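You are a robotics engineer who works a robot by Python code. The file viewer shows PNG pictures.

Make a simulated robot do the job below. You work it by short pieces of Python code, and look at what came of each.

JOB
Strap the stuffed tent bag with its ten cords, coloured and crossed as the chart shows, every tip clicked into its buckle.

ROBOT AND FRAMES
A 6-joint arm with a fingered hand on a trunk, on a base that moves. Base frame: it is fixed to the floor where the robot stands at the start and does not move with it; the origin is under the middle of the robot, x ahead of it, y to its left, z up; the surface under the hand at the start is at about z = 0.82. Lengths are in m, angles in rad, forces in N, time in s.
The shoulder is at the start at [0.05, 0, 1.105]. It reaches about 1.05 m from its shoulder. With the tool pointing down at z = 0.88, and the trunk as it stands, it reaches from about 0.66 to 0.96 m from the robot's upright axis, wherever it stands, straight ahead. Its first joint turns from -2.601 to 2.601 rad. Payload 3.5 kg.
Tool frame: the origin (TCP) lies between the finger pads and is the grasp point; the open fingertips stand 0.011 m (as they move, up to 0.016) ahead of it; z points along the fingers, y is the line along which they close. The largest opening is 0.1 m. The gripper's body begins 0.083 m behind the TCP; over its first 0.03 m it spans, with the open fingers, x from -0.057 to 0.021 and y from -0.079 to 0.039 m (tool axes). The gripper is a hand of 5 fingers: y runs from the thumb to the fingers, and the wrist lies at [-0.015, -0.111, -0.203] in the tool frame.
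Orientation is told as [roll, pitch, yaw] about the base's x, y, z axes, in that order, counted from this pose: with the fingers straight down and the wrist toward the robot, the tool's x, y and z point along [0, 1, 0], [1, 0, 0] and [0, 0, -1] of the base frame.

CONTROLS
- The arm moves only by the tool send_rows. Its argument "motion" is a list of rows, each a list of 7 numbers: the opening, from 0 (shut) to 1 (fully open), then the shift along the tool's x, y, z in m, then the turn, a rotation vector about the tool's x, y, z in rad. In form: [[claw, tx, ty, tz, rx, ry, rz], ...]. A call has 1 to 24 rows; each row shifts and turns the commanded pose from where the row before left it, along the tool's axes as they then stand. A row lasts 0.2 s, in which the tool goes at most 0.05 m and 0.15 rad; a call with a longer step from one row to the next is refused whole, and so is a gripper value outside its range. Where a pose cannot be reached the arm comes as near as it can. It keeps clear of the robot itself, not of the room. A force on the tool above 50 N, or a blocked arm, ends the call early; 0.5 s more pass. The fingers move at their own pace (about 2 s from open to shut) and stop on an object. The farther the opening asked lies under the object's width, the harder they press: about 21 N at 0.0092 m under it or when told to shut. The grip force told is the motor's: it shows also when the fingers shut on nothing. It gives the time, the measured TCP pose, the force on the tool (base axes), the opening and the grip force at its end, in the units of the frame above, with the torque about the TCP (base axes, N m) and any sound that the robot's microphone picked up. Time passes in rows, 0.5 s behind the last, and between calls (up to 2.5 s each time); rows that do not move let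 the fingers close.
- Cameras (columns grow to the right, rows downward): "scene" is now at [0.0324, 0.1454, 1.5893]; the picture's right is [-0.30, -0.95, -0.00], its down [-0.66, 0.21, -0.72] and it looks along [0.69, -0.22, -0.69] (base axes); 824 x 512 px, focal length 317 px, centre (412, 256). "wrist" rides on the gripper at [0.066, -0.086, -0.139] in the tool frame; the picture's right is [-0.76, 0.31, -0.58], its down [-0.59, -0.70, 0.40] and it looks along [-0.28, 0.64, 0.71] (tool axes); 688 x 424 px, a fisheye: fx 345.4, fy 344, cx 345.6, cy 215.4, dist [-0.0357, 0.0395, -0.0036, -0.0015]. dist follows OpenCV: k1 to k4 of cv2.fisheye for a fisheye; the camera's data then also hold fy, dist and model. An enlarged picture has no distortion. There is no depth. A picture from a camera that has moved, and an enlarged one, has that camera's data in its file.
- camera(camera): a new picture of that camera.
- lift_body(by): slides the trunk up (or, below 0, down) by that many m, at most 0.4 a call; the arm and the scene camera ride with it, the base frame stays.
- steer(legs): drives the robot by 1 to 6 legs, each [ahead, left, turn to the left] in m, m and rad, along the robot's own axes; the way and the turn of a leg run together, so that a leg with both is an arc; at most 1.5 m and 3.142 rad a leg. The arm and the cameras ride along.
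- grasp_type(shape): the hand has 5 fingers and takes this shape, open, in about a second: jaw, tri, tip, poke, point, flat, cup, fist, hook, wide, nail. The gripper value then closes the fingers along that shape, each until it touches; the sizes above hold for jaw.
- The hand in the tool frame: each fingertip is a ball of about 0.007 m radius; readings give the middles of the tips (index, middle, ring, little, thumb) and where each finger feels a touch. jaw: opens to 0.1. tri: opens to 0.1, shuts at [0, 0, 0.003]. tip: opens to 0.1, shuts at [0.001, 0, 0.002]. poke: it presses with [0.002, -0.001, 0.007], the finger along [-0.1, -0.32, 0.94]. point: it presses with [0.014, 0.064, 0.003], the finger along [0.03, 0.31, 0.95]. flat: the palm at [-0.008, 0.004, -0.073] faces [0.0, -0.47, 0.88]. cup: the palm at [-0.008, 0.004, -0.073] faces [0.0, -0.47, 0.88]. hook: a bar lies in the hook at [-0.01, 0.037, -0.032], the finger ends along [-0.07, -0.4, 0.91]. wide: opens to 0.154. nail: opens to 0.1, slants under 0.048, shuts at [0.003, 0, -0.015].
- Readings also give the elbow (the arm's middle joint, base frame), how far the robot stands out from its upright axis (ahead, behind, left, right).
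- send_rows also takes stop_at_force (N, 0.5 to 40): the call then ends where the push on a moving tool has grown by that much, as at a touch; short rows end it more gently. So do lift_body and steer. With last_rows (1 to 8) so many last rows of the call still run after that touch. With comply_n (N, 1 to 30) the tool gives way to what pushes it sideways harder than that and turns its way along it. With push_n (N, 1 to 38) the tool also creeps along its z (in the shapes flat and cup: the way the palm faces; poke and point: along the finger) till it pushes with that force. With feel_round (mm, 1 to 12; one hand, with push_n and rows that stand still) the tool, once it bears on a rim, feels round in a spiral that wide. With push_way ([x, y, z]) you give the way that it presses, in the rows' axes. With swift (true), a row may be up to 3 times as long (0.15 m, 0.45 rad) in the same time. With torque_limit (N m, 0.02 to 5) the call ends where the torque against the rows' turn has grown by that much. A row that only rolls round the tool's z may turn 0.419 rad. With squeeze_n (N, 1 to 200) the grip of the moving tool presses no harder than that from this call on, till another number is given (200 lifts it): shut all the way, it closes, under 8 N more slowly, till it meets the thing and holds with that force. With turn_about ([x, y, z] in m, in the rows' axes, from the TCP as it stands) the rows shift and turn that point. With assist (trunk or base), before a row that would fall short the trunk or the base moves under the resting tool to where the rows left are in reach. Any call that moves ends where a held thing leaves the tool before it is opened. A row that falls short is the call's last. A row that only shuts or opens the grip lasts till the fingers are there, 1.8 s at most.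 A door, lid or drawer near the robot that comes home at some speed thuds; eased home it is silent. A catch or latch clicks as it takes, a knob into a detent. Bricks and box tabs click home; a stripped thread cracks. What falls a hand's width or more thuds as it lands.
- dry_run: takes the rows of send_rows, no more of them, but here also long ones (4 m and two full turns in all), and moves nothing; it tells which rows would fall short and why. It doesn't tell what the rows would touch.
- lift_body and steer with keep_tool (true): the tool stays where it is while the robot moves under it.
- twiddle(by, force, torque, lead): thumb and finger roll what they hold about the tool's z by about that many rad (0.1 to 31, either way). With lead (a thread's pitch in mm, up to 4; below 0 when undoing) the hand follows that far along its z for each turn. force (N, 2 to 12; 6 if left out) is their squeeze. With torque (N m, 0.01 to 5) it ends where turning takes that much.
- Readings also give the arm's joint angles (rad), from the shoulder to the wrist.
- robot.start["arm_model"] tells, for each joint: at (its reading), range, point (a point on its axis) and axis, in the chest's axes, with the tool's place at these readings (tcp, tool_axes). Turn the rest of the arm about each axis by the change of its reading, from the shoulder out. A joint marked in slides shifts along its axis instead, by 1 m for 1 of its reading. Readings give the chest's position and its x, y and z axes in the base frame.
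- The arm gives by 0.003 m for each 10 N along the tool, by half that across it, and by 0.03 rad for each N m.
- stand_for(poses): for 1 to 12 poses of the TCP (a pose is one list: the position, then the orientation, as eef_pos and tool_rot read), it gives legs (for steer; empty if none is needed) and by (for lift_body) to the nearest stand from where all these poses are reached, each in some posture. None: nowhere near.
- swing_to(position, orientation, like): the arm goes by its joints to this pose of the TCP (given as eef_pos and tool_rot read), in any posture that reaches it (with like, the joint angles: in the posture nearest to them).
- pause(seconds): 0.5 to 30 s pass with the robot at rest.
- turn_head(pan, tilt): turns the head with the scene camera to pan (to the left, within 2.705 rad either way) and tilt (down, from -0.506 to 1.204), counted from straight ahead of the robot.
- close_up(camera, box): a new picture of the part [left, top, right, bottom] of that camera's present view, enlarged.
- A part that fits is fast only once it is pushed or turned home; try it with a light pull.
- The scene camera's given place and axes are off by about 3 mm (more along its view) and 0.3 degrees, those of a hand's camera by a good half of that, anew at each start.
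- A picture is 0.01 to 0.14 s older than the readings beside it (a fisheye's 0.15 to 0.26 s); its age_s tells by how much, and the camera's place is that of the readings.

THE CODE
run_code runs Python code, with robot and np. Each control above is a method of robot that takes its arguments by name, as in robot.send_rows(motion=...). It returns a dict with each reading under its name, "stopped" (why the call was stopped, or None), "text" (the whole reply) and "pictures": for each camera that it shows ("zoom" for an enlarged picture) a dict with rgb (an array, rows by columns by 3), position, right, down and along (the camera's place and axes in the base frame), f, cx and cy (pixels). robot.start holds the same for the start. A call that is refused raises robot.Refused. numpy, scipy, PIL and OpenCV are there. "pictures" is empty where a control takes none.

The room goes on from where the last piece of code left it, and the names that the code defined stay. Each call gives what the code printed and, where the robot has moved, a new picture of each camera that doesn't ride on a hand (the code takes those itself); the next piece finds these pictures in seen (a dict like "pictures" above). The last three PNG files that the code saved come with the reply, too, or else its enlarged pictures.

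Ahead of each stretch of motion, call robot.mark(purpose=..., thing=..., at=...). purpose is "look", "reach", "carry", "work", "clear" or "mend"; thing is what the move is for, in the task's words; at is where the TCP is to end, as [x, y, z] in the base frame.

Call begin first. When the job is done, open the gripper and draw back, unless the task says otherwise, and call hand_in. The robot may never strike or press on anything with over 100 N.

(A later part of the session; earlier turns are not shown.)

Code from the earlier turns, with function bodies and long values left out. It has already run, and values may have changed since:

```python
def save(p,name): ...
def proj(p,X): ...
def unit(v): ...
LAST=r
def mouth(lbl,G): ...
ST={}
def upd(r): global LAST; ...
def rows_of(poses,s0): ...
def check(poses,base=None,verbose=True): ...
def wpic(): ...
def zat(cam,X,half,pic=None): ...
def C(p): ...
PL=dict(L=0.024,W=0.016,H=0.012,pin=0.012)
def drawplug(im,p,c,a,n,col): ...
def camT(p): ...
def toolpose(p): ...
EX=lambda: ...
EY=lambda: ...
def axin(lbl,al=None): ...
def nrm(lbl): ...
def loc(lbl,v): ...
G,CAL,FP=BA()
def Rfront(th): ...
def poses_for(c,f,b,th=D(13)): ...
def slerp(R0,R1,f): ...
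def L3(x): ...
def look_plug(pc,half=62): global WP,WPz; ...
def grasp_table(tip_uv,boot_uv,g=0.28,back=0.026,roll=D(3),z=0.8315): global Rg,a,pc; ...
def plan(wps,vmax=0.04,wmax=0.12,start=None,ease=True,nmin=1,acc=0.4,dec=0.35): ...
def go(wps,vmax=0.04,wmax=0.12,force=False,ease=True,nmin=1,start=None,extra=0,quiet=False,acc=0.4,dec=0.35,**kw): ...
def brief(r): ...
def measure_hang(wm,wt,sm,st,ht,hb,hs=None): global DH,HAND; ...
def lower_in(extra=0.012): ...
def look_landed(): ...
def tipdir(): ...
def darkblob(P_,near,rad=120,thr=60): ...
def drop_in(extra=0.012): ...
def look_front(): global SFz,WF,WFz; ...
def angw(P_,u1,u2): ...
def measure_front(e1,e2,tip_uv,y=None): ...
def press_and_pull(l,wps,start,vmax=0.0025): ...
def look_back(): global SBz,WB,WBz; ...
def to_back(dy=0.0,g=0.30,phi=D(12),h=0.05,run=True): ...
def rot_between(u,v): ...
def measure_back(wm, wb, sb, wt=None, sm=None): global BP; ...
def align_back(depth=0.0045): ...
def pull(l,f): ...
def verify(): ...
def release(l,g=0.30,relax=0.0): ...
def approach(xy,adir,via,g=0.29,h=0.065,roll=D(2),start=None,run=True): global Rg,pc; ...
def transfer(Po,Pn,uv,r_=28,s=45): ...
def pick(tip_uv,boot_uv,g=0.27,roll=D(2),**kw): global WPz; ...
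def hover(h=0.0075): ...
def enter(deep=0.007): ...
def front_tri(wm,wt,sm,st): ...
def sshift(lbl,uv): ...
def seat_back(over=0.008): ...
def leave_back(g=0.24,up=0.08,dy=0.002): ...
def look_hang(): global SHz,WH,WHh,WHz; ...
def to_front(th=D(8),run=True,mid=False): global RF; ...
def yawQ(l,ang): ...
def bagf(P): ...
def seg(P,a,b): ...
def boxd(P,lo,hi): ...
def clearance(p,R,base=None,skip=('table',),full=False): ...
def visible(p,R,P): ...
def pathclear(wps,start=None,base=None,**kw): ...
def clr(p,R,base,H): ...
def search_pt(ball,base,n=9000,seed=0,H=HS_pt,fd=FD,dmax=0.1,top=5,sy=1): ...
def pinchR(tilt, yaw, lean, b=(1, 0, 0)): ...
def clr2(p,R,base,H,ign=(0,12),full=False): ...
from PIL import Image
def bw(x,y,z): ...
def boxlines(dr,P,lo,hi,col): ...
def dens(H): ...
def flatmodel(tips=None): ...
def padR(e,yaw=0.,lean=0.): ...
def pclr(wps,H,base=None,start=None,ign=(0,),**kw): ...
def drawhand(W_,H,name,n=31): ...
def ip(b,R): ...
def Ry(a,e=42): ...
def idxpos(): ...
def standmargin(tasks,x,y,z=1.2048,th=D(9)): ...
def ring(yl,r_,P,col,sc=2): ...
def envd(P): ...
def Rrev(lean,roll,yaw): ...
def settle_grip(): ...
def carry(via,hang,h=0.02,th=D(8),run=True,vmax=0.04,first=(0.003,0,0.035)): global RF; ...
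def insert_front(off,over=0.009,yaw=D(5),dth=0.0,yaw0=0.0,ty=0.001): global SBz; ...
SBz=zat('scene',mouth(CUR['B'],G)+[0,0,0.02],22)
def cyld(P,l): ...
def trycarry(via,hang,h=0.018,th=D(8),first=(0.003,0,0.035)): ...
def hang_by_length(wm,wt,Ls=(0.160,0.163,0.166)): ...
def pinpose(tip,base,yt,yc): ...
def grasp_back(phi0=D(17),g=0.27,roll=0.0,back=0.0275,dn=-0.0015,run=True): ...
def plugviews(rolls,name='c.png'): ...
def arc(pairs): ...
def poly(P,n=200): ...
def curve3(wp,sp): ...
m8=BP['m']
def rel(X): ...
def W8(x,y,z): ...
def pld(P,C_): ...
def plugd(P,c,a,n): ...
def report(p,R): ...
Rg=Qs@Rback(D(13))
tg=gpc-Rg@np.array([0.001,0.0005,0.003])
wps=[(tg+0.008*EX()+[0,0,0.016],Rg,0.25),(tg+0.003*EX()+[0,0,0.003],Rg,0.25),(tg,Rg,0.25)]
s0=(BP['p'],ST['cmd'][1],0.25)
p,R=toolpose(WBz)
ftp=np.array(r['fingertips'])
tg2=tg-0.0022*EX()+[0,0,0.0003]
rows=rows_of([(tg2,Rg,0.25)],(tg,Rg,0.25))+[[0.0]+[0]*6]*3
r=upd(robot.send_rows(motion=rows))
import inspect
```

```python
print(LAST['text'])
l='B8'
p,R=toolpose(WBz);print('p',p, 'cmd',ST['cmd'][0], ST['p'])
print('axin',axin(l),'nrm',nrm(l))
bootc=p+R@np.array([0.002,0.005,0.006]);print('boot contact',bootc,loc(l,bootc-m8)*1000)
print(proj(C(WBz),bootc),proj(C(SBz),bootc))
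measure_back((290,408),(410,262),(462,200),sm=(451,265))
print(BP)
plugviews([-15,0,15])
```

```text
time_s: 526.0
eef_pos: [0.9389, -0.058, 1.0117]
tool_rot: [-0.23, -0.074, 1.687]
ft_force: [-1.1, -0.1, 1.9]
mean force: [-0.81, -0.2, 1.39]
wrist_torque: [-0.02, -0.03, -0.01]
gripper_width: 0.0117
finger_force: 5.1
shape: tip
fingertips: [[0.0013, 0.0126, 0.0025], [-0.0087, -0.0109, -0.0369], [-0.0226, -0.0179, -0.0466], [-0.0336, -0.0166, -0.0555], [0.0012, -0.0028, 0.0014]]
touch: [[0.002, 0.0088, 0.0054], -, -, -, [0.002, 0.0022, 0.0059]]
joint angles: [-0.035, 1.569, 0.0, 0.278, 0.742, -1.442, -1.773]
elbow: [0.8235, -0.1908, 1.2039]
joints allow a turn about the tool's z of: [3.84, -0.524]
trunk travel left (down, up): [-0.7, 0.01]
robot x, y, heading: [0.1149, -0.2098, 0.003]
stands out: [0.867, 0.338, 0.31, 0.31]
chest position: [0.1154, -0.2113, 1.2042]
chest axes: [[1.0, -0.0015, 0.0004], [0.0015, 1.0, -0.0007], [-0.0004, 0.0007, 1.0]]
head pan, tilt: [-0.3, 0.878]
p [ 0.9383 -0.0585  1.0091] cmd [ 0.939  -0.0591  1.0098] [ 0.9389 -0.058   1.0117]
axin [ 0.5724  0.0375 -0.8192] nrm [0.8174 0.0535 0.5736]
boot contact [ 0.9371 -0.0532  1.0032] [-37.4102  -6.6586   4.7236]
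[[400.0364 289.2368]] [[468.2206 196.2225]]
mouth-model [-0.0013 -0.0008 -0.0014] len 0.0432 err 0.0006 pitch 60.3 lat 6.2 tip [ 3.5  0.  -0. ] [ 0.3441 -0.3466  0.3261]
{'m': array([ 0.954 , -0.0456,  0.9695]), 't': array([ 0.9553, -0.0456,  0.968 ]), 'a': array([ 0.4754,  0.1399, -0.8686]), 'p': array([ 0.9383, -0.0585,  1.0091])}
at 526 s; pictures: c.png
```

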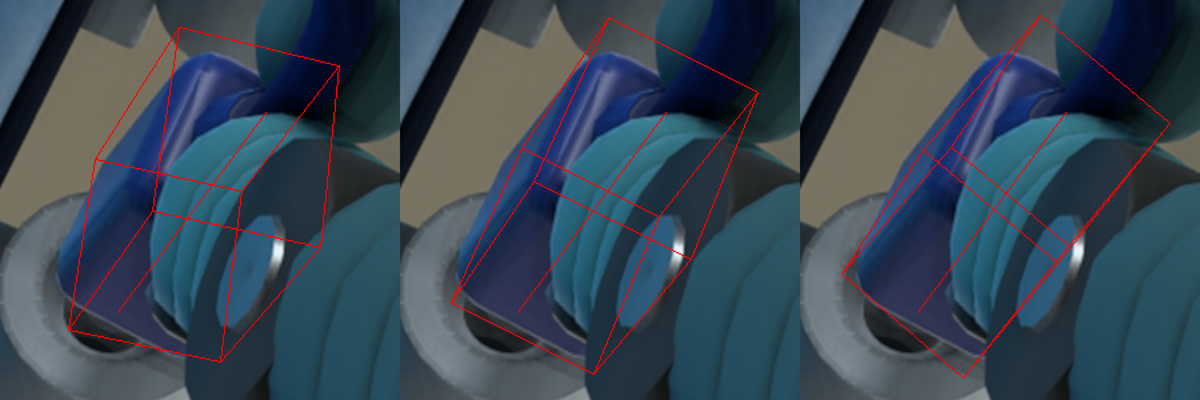

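```python
l='B8';a_=axin(l);m=BP['m']
boot=m-0.0378*a_-0.0057*EY()+0.0045*nrm(l)
t=m+0.002*a_
BP.update(t=t,a=unit(t-boot),p=p)
wps,s0=align_back(depth=0.003);p1,R1,_=wps[-1];p2=p1+a_*0.0058
print(check(plan(wps+[(p2,R1,0)],start=s0)[0]))
robot.mark(purpose='work',thing='blue cord tip into back buckle 8',at=L3(p2))
r=go(wps+[(p2,R1,0)],vmax=0.0025,wmax=0.06,start=s0,ease=False,stop_at_force=5,quiet=True)
print(loc(l,np.array(r['ft_force'])).round(1));print(r['text'])
look_back()
```

```text
rows 4 margins [2.488 0.833 9.    0.063 2.145 0.349 1.232] max jump 0.06
0.06307815798221444
t 528.0 pos [0.9361, -0.0521, 1.0065] F [-0.9, 0.0, 1.6] w 0.0117 ff 5.0 touch: [[0.002, 0.0091, 0.0061], -, -, -, [0.0018, 0.0025, 0.0057]] | stopped in row 6: the force on the tool changed by as much as was asked; the commanded pose now lies on the row's line, as far along as the tool got
  err mm [-0.4  0.1  4.2] deg [ 0.04  0.07 -0.13]
[-1.8  0.1  0.2]
time_s: 528.0
eef_pos: [0.9361, -0.0521, 1.0065]
tool_rot: [-0.338, 0.045, 1.604]
ft_force: [-0.9, 0.0, 1.6]
wrist_torque: [0.02, 0.04, 0.01]
gripper_width: 0.0117
finger_force: 5.0
shape: tip
fingertips: [[0.0013, 0.0126, 0.0025], [-0.0089, -0.0114, -0.0376], [-0.025, -0.018, -0.0462], [-0.0332, -0.0174, -0.0545], [0.0024, -0.0024, 0.0028]]
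touch: [[0.002, 0.0091, 0.0061], -, -, -, [0.0018, 0.0025, 0.0057]]
joint angles: [-0.079, 1.574, 0.0, 0.244, 0.618, -1.281, -1.74]
elbow: [0.7872, -0.1667, 1.2065]
joints allow a turn about the tool's z of: [4.014, -1.047]
trunk travel left (down, up): [-0.7, 0.01]
robot x, y, heading: [0.1149, -0.2098, 0.003]
stands out: [0.86, 0.338, 0.31, 0.31]
chest position: [0.1153, -0.2111, 1.2042]
chest axes: [[1.0, -0.0015, 0.0005], [0.0015, 1.0, -0.0008], [-0.0005, 0.0008, 1.0]]
head pan, tilt: [-0.3, 0.878]
stopped in row 6: the force on the tool changed by as much as was asked; the commanded pose now lies on the row's line, as far along as the tool got
mouth px [[302.2365 383.3989]] [[445.3971 257.529 ]]
at 528 s; pictures: scene, a.png, b.png
```

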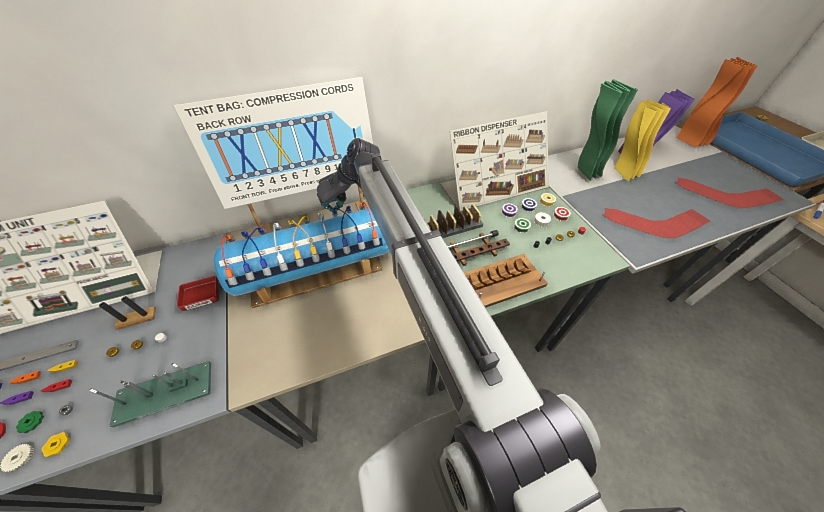

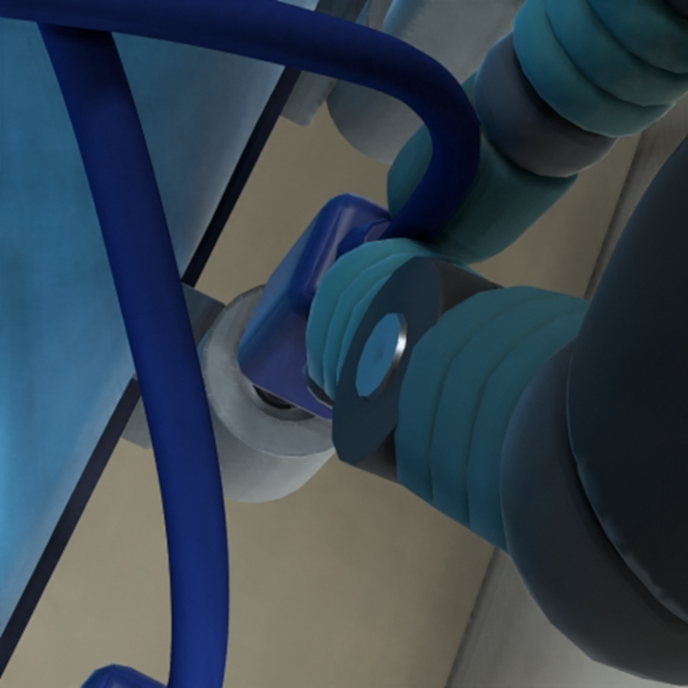

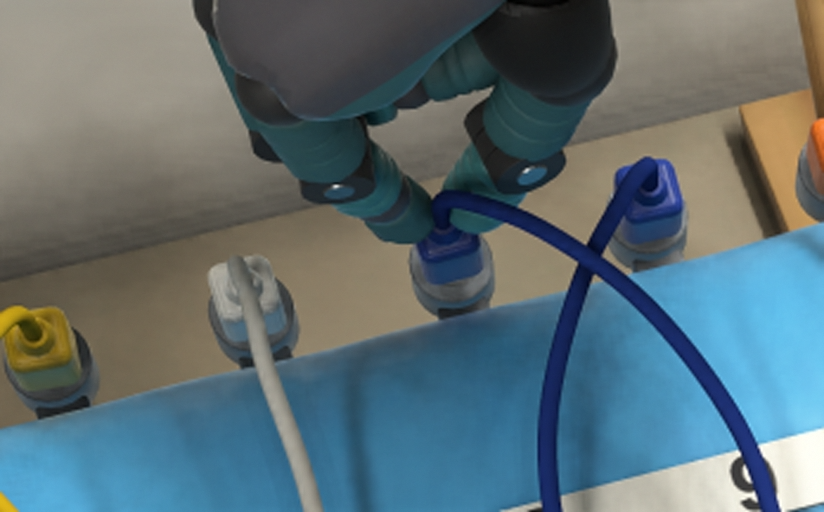

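```python
p,R=toolpose(WBz);print('p',p,'p1',p1,'p2',p2,ST['p'])
bootc=p+R@np.array([0.002,0.0058,0.006]);print('boot contact',loc(l,bootc-m)*1000)
print(proj(C(WBz),m))
print(loc(l,p-p1)*1000)
WZ=zat('wrist',m-0.012*a_,30,WB);im=Image.fromarray(WZ['rgb']);im.save('a.png')
ims=[]
for dep in (0.004,0.006,0.008):
    im=Image.fromarray(WZ['rgb']);drawplug(im,C(WZ),m+(dep-0.024)*a_,a_,nrm(l),'red');ims.append(np.array(im.resize((460,460))))
Image.fromarray(np.hstack(ims)).save('c.png')
```

```text
p [ 0.9354 -0.0508  1.0058] p1 [ 0.9332 -0.0525  1.007 ] p2 [ 0.9365 -0.0522  1.0023] [ 0.9361 -0.0521  1.0065]
boot contact [-35.0545   1.4785   1.7512]
[[282.1476 382.1426]]
[2.3831 1.4791 1.17  ]
at 528 s; pictures: a.png, c.png
```

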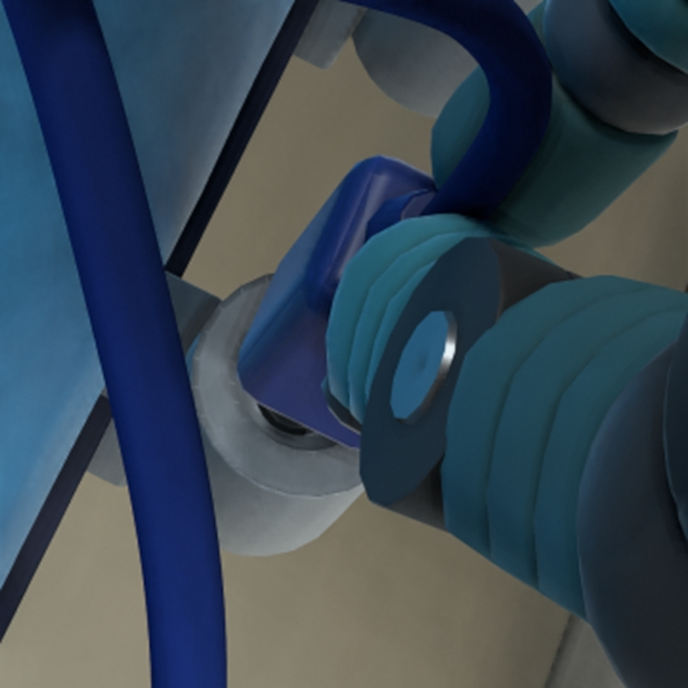

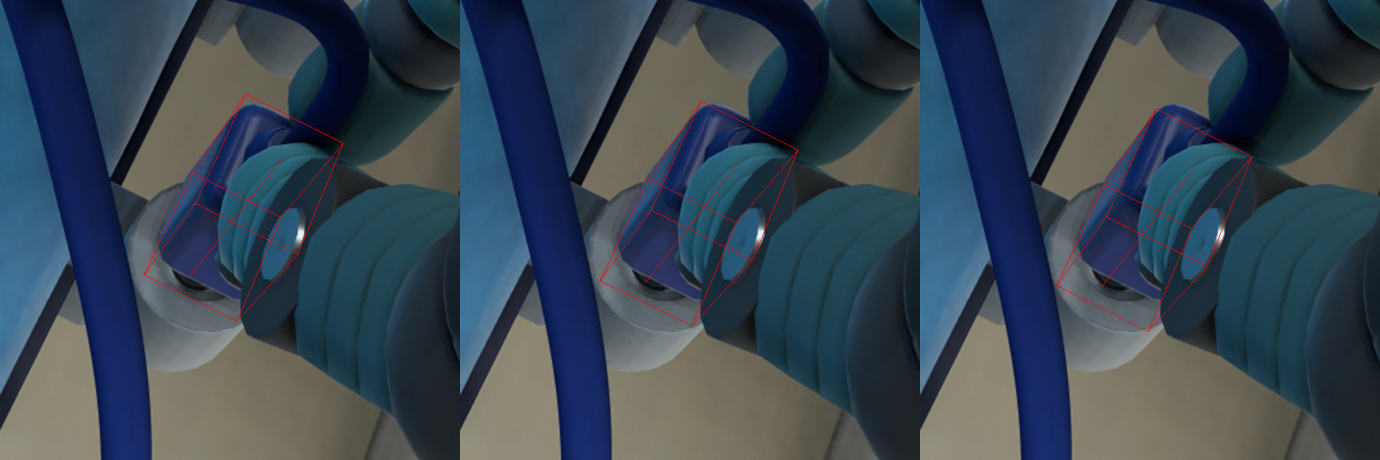

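```python
WZ2=zat('wrist',m-0.004*a_,16,WB)
g=(255*(WZ2['rgb']/255.)**0.55).astype(np.uint8);im=Image.fromarray(g)
th=np.linspace(0,2*np.pi,30)
for rad,dep,col in ((0.0125,0,'lime'),(0.004,0.0035,'yellow')):
    pts=np.array([m+dep*a_+rad*(np.cos(x)*EY()+np.sin(x)*nrm(l)) for x in th]);
Image.fromarray(g).save('a.png')
S2=zat('scene',m-0.012*a_,9);Image.fromarray((255*(S2['rgb']/255.)**0.7).astype(np.uint8)).save('b.png')
print(PL, proj(C(WZ2),m),proj(C(WZ2),m+0.0035*a_),proj(C(WZ2),m+0.008*a_))
```

```text
{'L': 0.024, 'W': 0.014, 'H': 0.012, 'pin': 0.012} [[317.5064 371.5116]] [[307.0206 384.8991]] [[293.9384 401.6014]]
at 528 s; pictures: a.png, b.png
```

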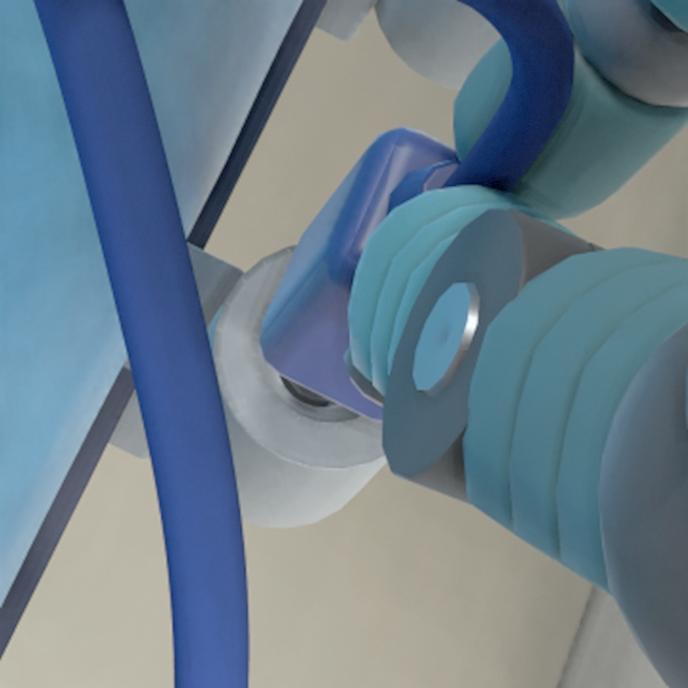

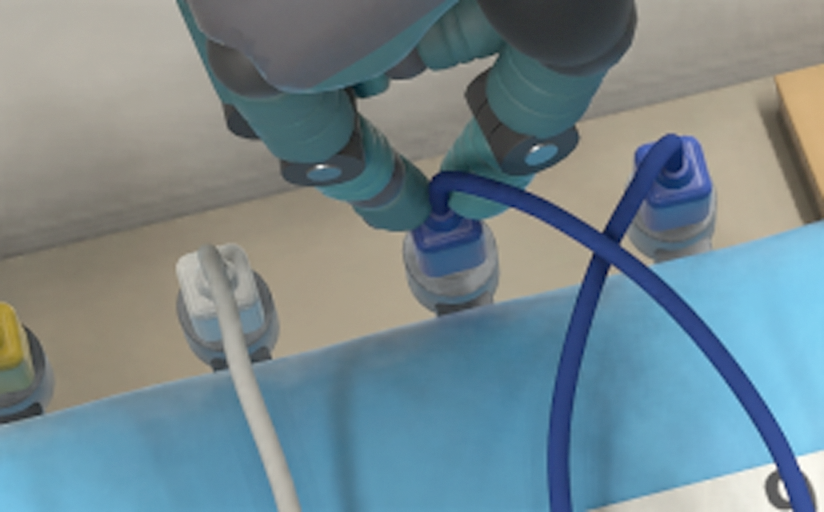

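```python
from scipy.optimize import least_squares
big=Image.fromarray(g).crop((180,100,520,540)).resize((850,1100),Image.LANCZOS)
from PIL import ImageDraw
d_=ImageDraw.Draw(big)
for x in range(200,520,50): d_.line([((x-180)*2.5,0),((x-180)*2.5,12)],fill='red');d_.text(((x-180)*2.5+2,12),str(x),fill='red')
for y in range(100,540,50): d_.line([(0,(y-100)*2.5),(12,(y-100)*2.5)],fill='red');d_.text((14,(y-100)*2.5),str(y),fill='red')
big.save('a.png')
W9=zat('wrist',mouth('B9',G)-0.012*a_,30,WB);im=Image.fromarray((255*(W9['rgb']/255.)**0.55).astype(np.uint8));drawplug(im,C(W9),mouth('B9',G)+(m-mouth('B8',G))-0.012*a_,a_,nrm(l),'red');im.save('b.png')
print(C(WZ2)['f'] if isinstance(C(WZ2),dict) else C(WZ2))
```

```text
2566.5
at 528 s; pictures: a.png, b.png
```

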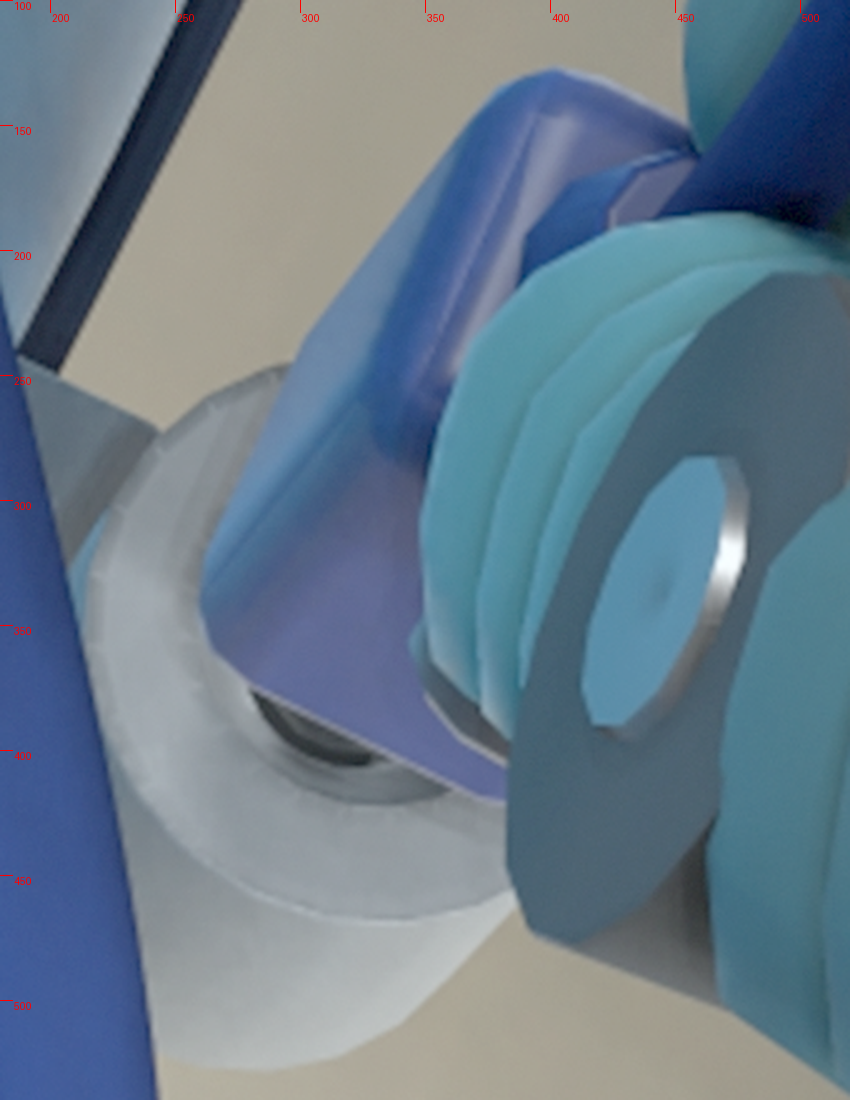

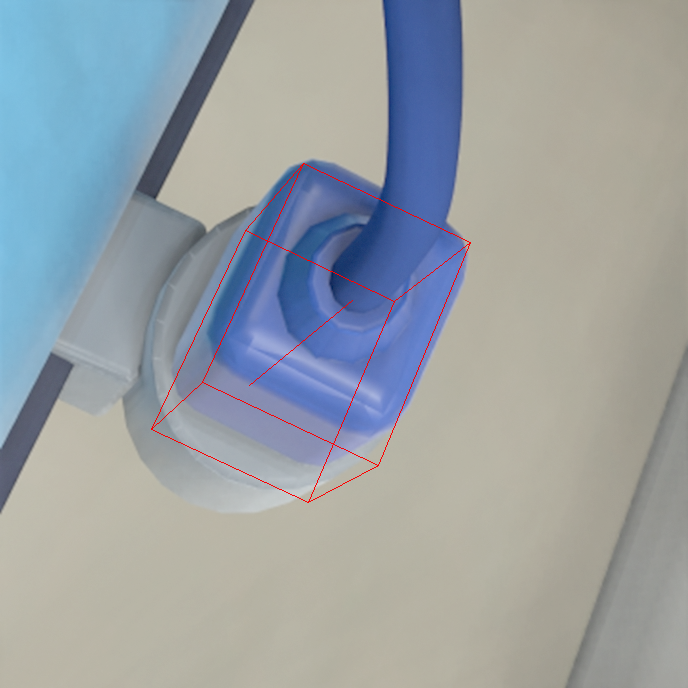

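```python
R1=ST['cmd'][1];pa=0.5*(p+ST['p']);pb=pa+0.0135*a_-0.001*nrm(l)
print(check(plan([(pb,R1,0)],start=(pa,R1,0))[0]))
robot.mark(purpose='work',thing='blue cord tip into back buckle 8',at=L3(pa+0.007*a_))
r=go([(pb,R1,0)],vmax=0.0025,wmax=0.06,start=(pa,R1,0),ease=False,stop_at_force=20,quiet=True)
f=loc(l,np.array(r['ft_force']));print(f.round(1));print(r['text'])
look_back()
p_,R_=toolpose(WBz);print(loc(l,p_-pa)*1000)
```

```text
rows 1 margins [2.487 0.85  9.    0.082 2.242 0.475 1.25 ] max jump 0.02
0.08234755092421
t 529.6 pos [0.9392, -0.052, 1.0005] F [-7.9, -1.4, 13.9] w 0.0118 ff 5.1 touch: [[0.0014, 0.0112, 0.0065], -, -, -, [0.0015, -0.0006, 0.0076]] | heard: snap
  err mm [-3.5 -1.   6. ] deg [ 0.15  0.19 -0.08]
[-16.   -0.9   1.4]
time_s: 529.6
eef_pos: [0.9392, -0.052, 1.0005]
tool_rot: [-0.336, 0.043, 1.605]
ft_force: [-7.9, -1.4, 13.9]
wrist_torque: [0.03, 0.05, 0.03]
gripper_width: 0.0118
finger_force: 5.1
shape: tip
fingertips: [[0.0013, 0.0126, 0.0025], [-0.0089, -0.0114, -0.0376], [-0.0233, -0.0175, -0.0452], [-0.0322, -0.0168, -0.0534], [0.0032, -0.0021, 0.0017]]
touch: [[0.0014, 0.0112, 0.0065], -, -, -, [0.0015, -0.0006, 0.0076]]
joint angles: [-0.079, 1.564, 0.0, 0.25, 0.623, -1.276, -1.745]
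elbow: [0.7945, -0.1657, 1.2028]
joints allow a turn about the tool's z of: [3.84, -0.873]
trunk travel left (down, up): [-0.7, 0.01]
robot x, y, heading: [0.1149, -0.2098, 0.003]
stands out: [0.863, 0.338, 0.31, 0.31]
chest position: [0.1123, -0.2127, 1.2046]
chest axes: [[1.0, -0.0016, 0.0022], [0.0016, 1.0, -0.0004], [-0.0022, 0.0004, 1.0]]
head pan, tilt: [-0.3, 0.878]
heard: snap
mouth px [[296.9538 388.3159]] [[445.8167 258.2481]]
[ 6.4936  0.5232 -1.2496]
at 530 s; pictures: scene, a.png, b.png
```

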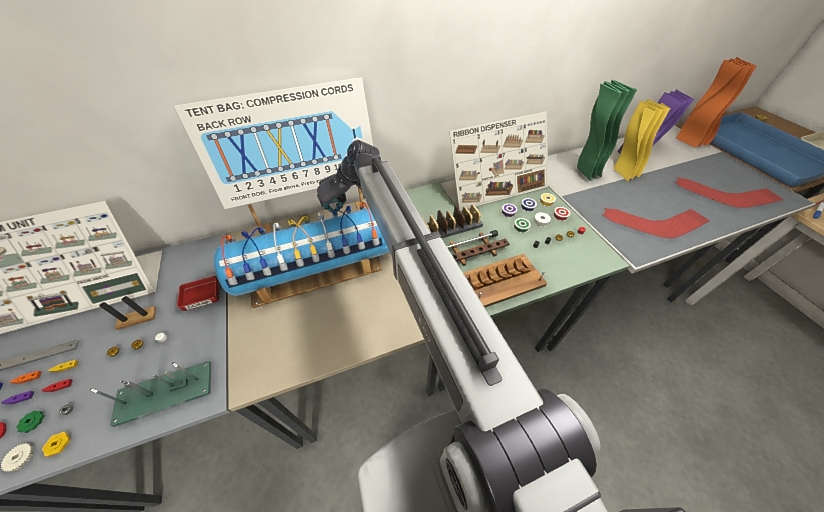

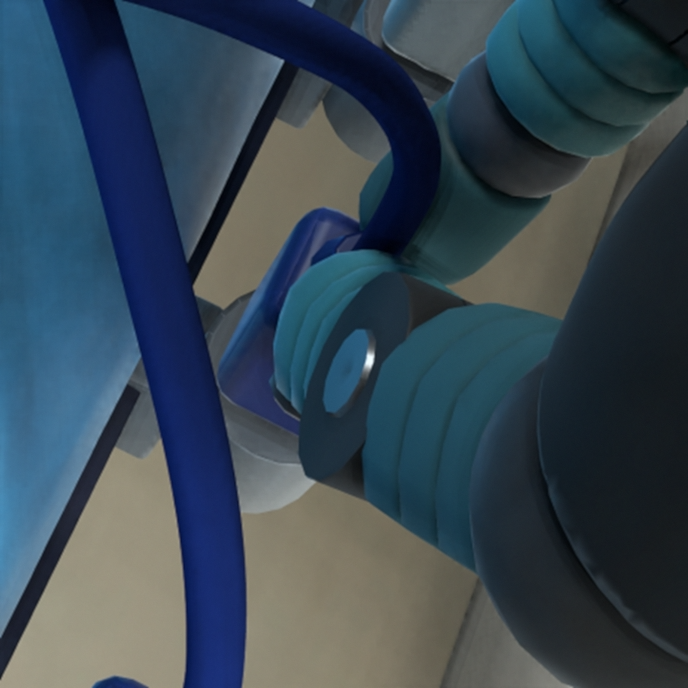

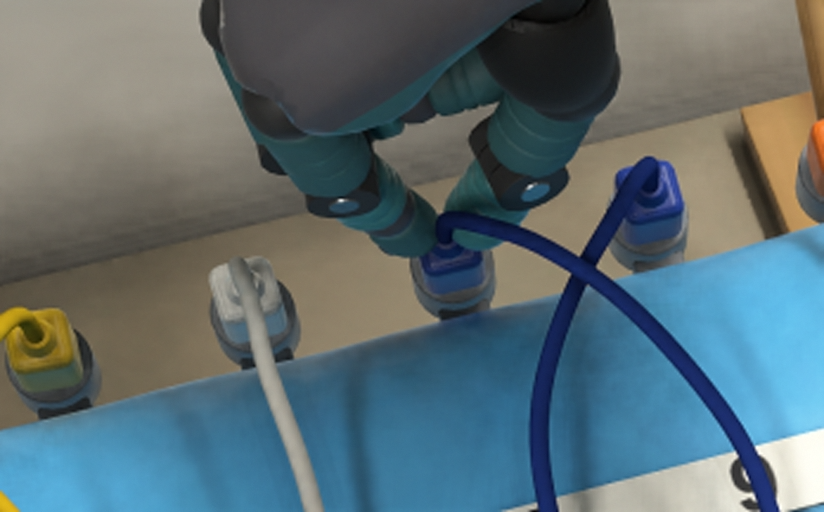

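```python
tg=ST['cmd'][0]-0.0095*a_
robot.mark(purpose='work',thing='blue cord tip, light pull',at=L3(tg))
r=go([(tg,R1,0)],vmax=0.005,start=ST['cmd'],ease=False,extra=2,quiet=True);print('  pull',loc(l,np.array(r['mean force'])).round(1))
look_back()
```

```text
t 530.7 pos [0.9378, -0.0529, 1.0009] F [2.1, -0.3, 0.3] w 0.0116 ff 5.2 mean force: [1.17, -0.31, 0.22] | touch: [[0.0016, 0.0083, 0.0055], -, -, -, [0.0023, 0.0025, 0.0067]]
  err mm [ 0.6 -1.5 -1.4] deg [ 0.04  0.19 -0.2 ]
  pull [ 0.5 -0.4  1.1]
mouth px [[297.0262 387.1152]] [[445.8717 257.5244]]
at 531 s; pictures: scene, a.png, b.png
```

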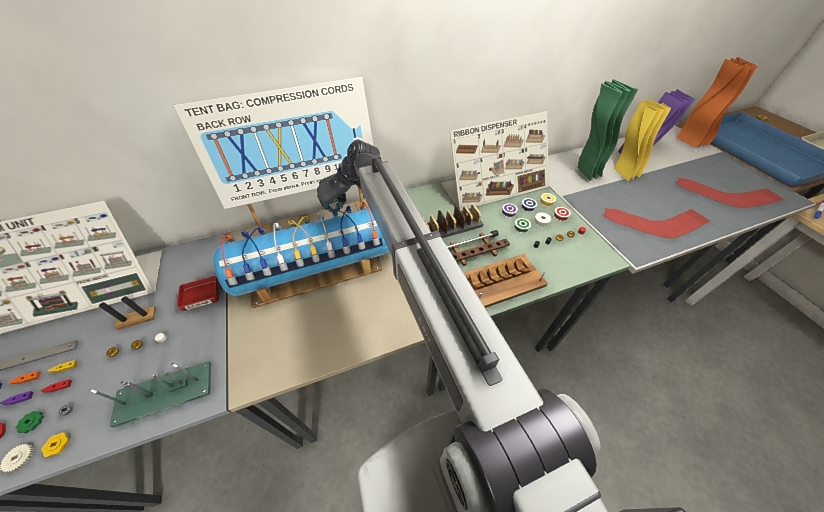

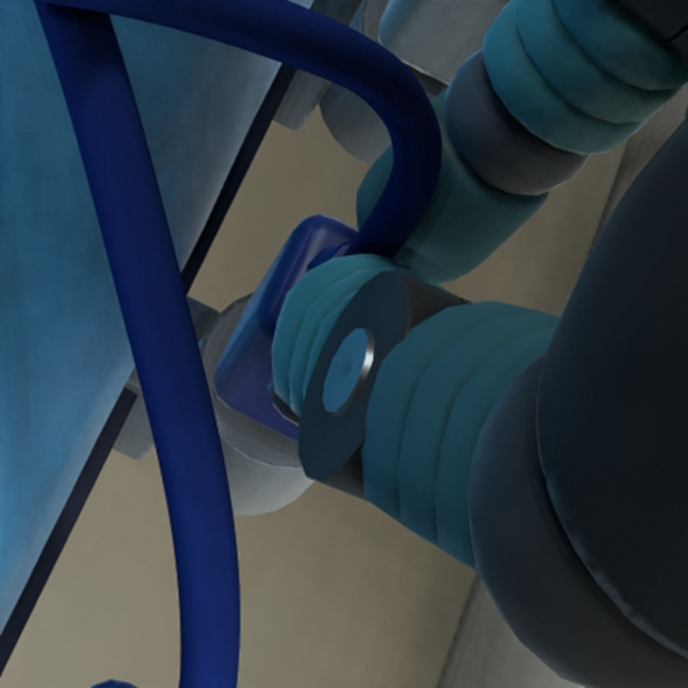

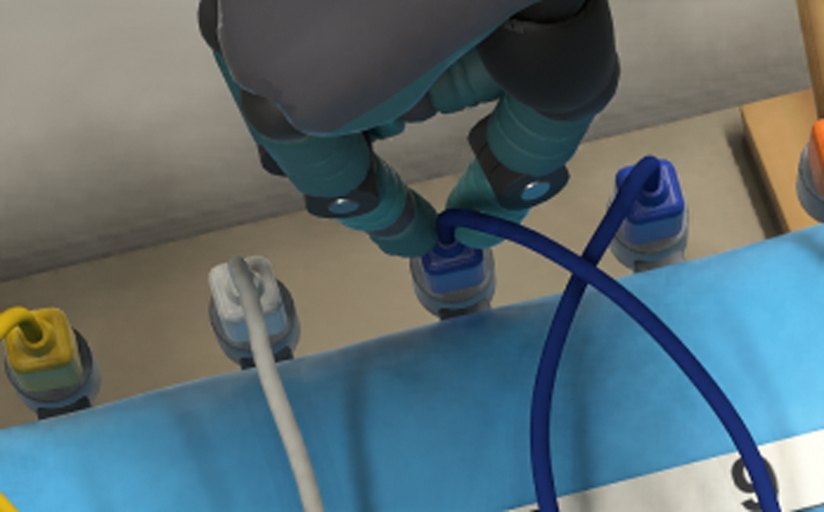

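```python
tg=ST['cmd'][0]-0.0025*a_
robot.mark(purpose='work',thing='blue cord tip, light pull',at=L3(tg))
r=go([(tg,R1,0)],vmax=0.005,start=ST['cmd'],ease=False,extra=2,quiet=True);print('  pull',loc(l,np.array(r['mean force'])).round(1))
if not r['stopped']:
    leave_back(g=0.22)
    verify()
    save(zat('scene',mouth('B8',G)-0.012*a_,25),'b.png')
```

```text
t 531.9 pos [0.936, -0.0518, 1.0038] F [0.9, -1.5, -1.7] w 0.0051 ff 0.0 mean force: [1.77, -0.14, -0.1]
  err mm [ 0.2 -0.3 -0.5] deg [ 0.04  0.19 -0.2 ]
  pull [ 1.1 -0.3  1.4]
t 532.7 pos [0.9355, -0.0524, 1.0023] F [0.4, 0.5, 0.4] w 0.0218 ff 0.2 
  err mm [-1.4 -1.  -0.4] deg [ 0.04  0.19 -0.2 ]
t 534.5 pos [0.9009, -0.0517, 1.0831] F [-0.7, 0.2, 0.1] w 0.0289 ff 0.1 
  err mm [ 0.1 -0.2 -1.2] deg [-0.01  0.12 -0.35]
at 535 s; pictures: scene, c.png, b.png
```

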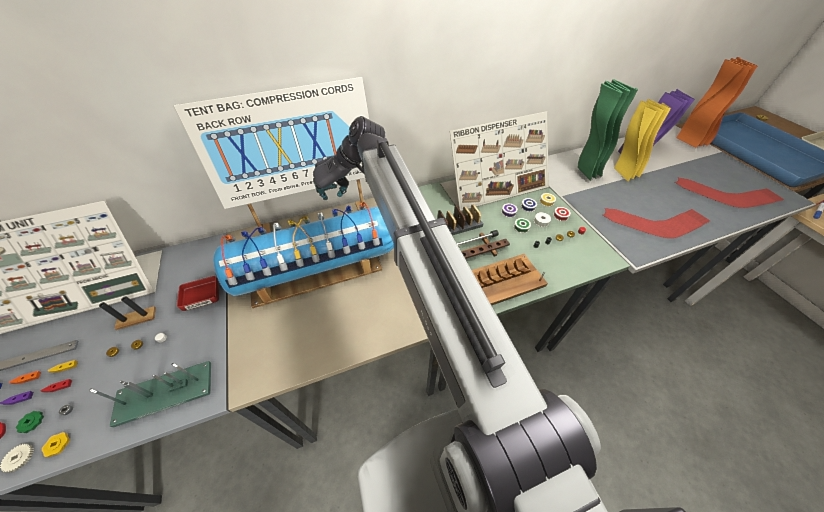

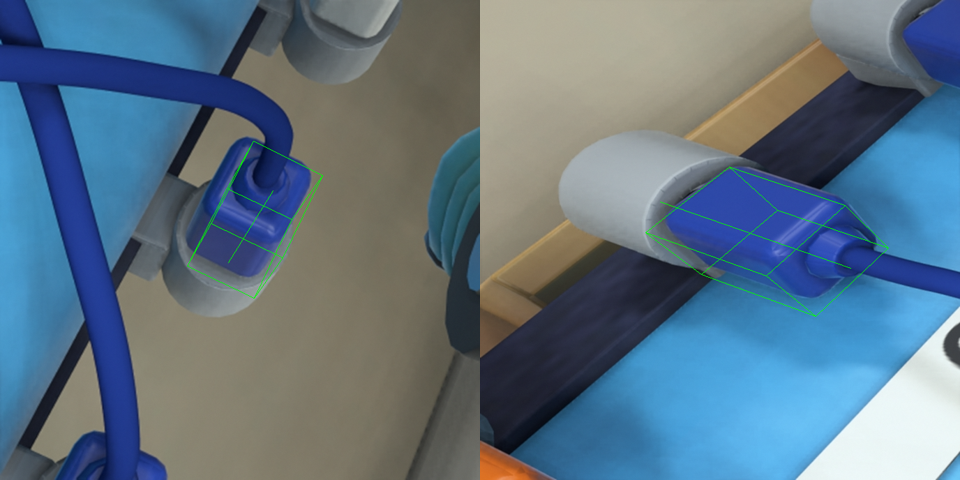

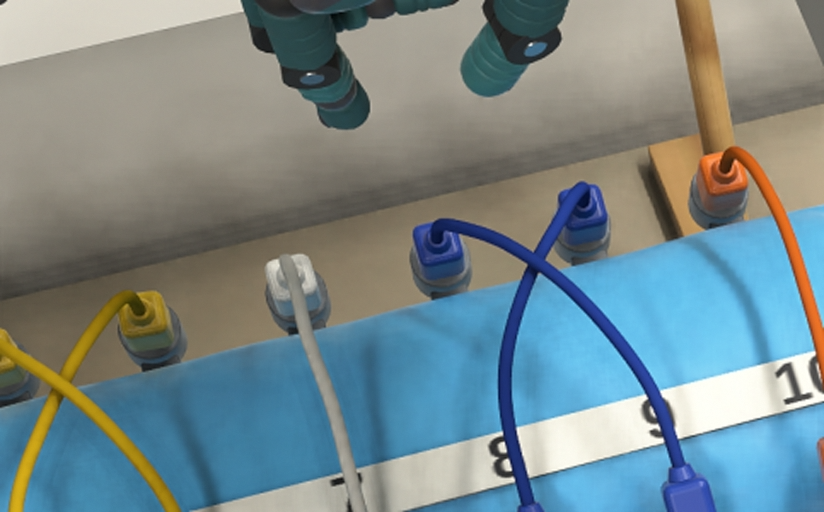

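```python
W_=wpic();save(W_,'a.png')
ims=[]
for side in 'BF':
    row=[]
    for i in range(4,11):
        l=side+str(i)
        try:
            P_=zat('wrist',mouth(l,G)-0.008*axin(l),30,W_);row.append(np.array(Image.fromarray(P_['rgb']).resize((230,230))))
        except Exception as e:
            row.append(np.zeros((230,230,3),np.uint8))
    ims.append(np.hstack(row))
Image.fromarray(np.vstack(ims)).save('c.png')
c=0.5*(mouth('B5',G)+mouth('F6',G))+[0,0,0.03]
save(zat('scene',c,62),'b.png')
```

```text
at 535 s; pictures: a.png, c.png, b.png
```

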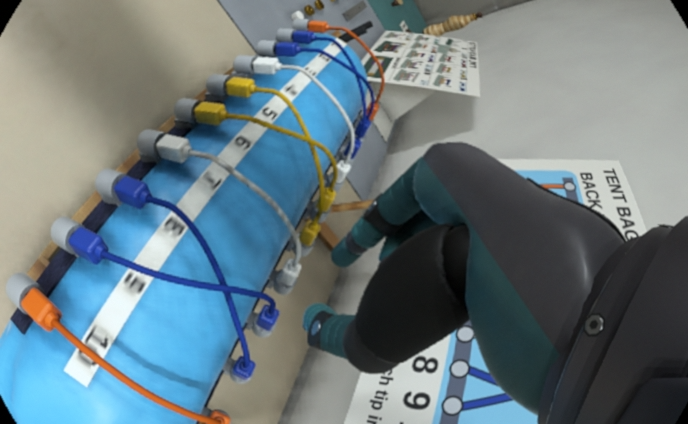

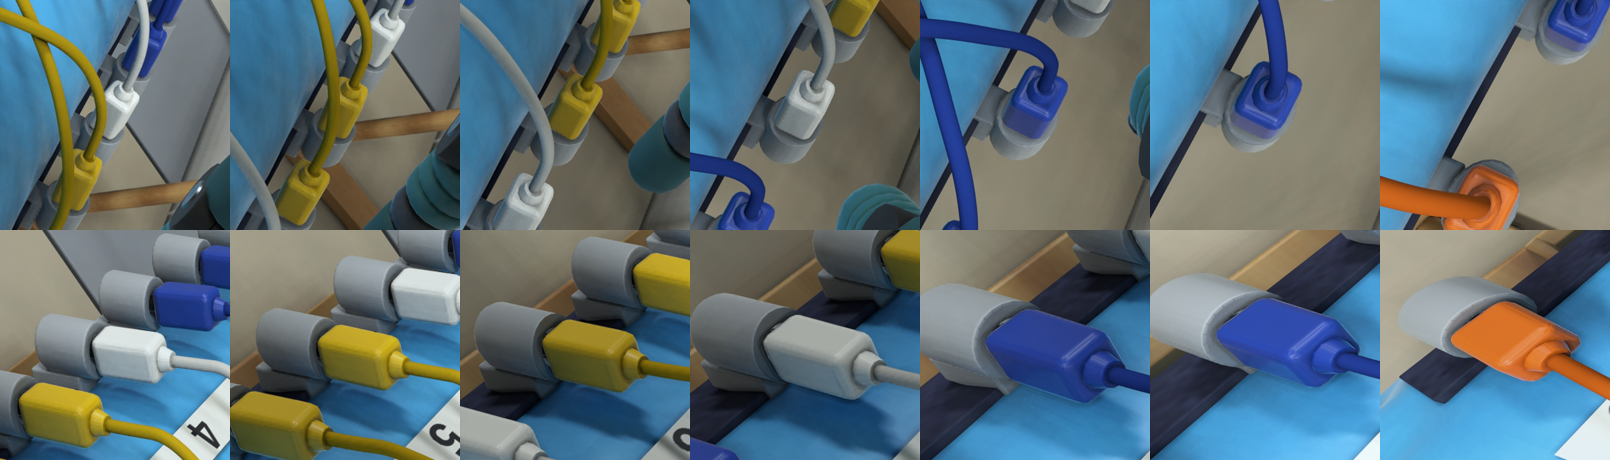

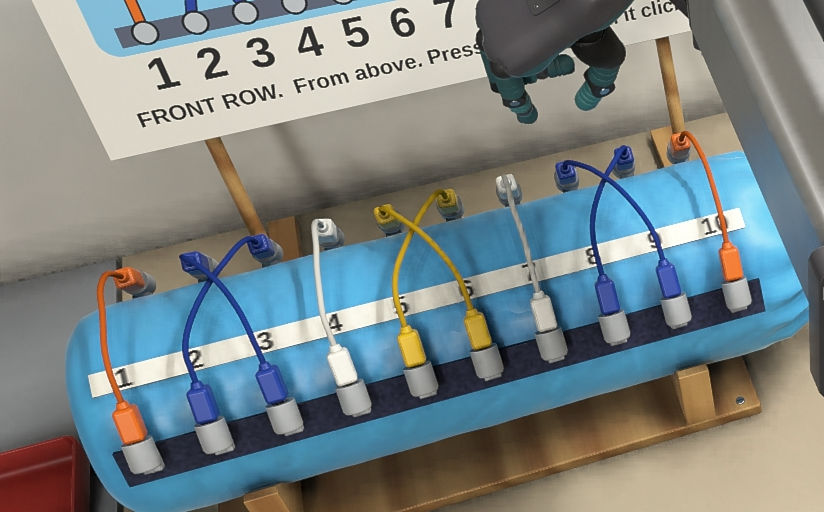

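```python
p0,R0,g0=ST['cmd']
for tg in ([0.80,-0.20,1.16],[0.82,-0.18,1.16],[0.84,-0.16,1.16]):
    tg=np.array(tg)
    wps=[(p0+[-0.02,-0.02,0.035],R0,0.5),(tg,R0,1.0)]
    mg=check(plan(wps,vmax=0.03,start=ST['cmd'])[0]);print(tg,mg)
    if mg>0.01: break
if mg>0.01:
    robot.mark(purpose='clear',thing='strapped tent bag',at=L3(tg))
    r=go(wps,vmax=0.03,start=ST['cmd'],quiet=True,extra=1)
    c=0.5*(mouth('B5',G)+mouth('F6',G))+[0,0,0.03]
    save(zat('scene',c,62),'b.png')
    save(robot.close_up(camera='scene',box=[175,70,395,210])['pictures']['zoom'],'c.png')
    save(wpic(),'a.png')
```

```text
rows 9 margins [2.394 0.59  9.    0.123 2.154 0.163 1.19 ] max jump 0.04
[ 0.8  -0.2   1.16] 0.12260642848137074
t 537.0 pos [0.7977, -0.2012, 1.1597] F [-0.8, -0.2, -0.7] w 0.0965 ff 0.0 
  err mm [-2.3 -1.2 -0.3] deg [ 0.11  0.13 -0.35]
at 537 s; pictures: scene, b.png, c.png, a.png
```

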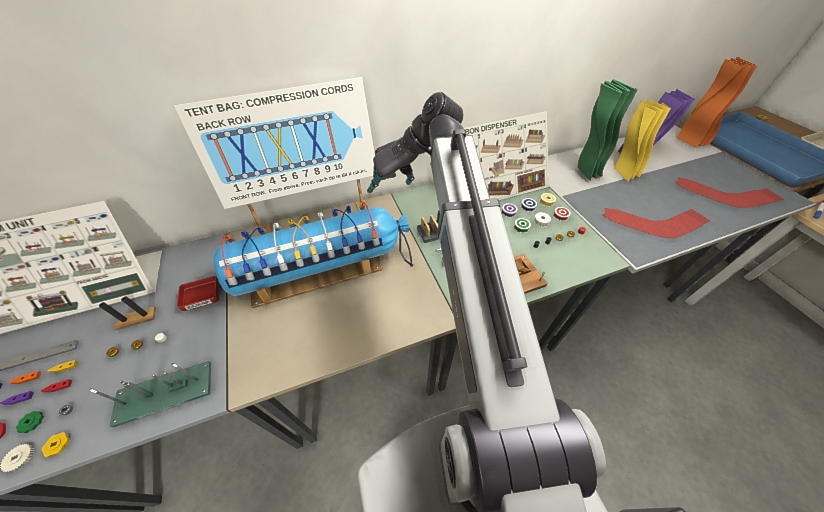

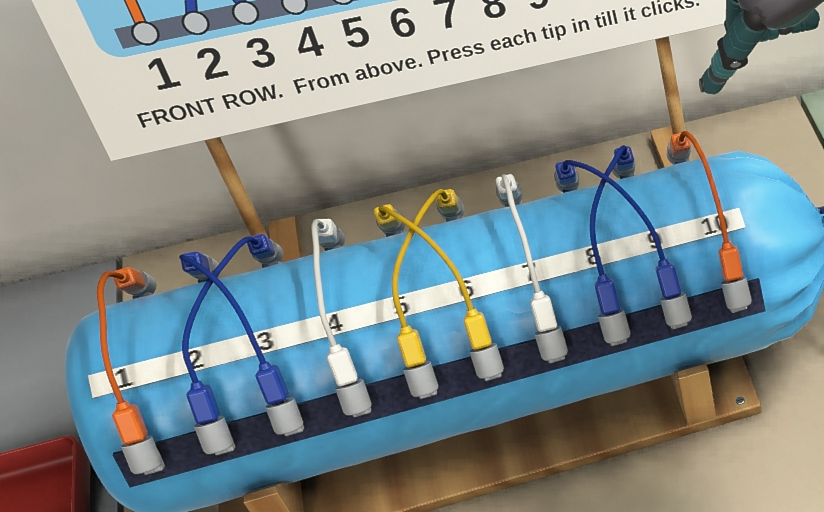

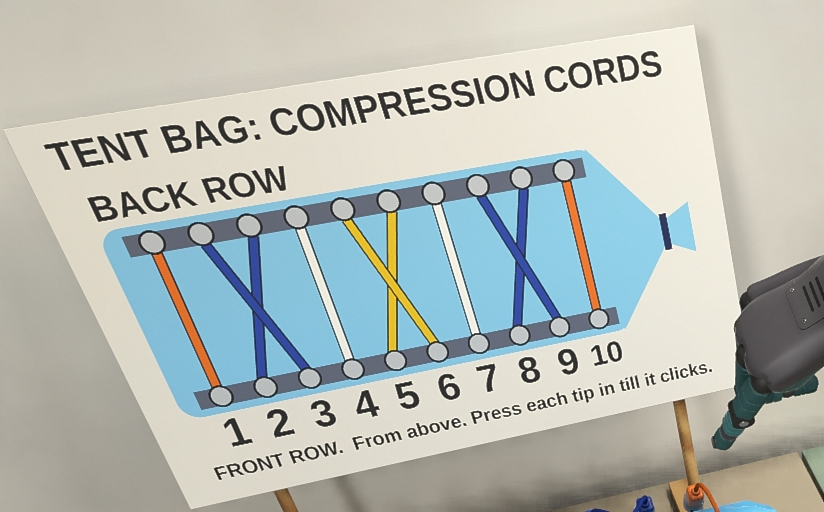

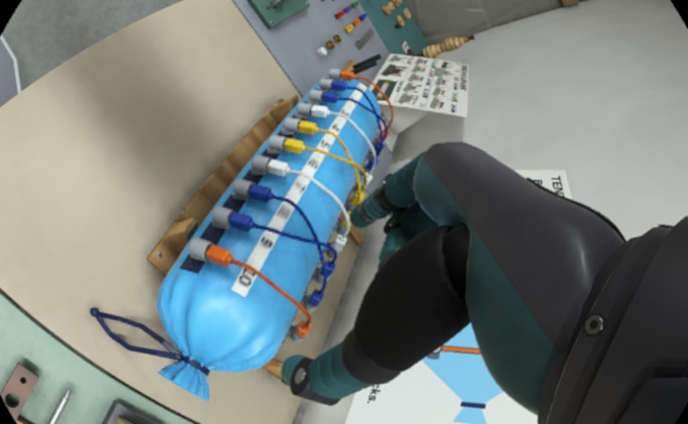

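```python
def cu(box,sz=(450,280)):
    return np.array(Image.fromarray(robot.close_up(camera='scene',box=box)['pictures']['zoom']['rgb']).resize(sz,Image.LANCZOS))
def crop(cx,cy,w=22):
    P=robot.close_up(camera='scene',box=[cx-w*1.6,cy-w,cx+w*1.6,cy+w])['pictures']['zoom']['rgb'];h,w_=P.shape[:2]
    return np.array(Image.fromarray(P[h//2-150:h//2+150,w_//2-150:w_//2+150]).resize((420,420),Image.LANCZOS))
top=np.hstack([crop(243,155),crop(279,150),crop(314,145)])
bot=np.hstack([crop(252,235),crop(298,225),crop(345,214)])
Image.fromarray(np.vstack([top,bot])).save('a.png')
rows=[]
for side in 'BF':
    row=[]
    for i in range(1,11):
        l=side+str(i);P=zat('scene',mouth(l,G)-0.008*axin(l),18)['rgb'];h,w_=P.shape[:2]
        row.append(np.array(Image.fromarray(P[h//2-130:h//2+130,w_//2-100:w_//2+100]).resize((160,208),Image.LANCZOS)))
    rows.append(np.hstack(row))
Image.fromarray(np.vstack(rows)).save('b.png')
save(robot.start['pictures']['scene'],'c.png')
```

```text
at 537 s; pictures: a.png, b.png, c.png
```

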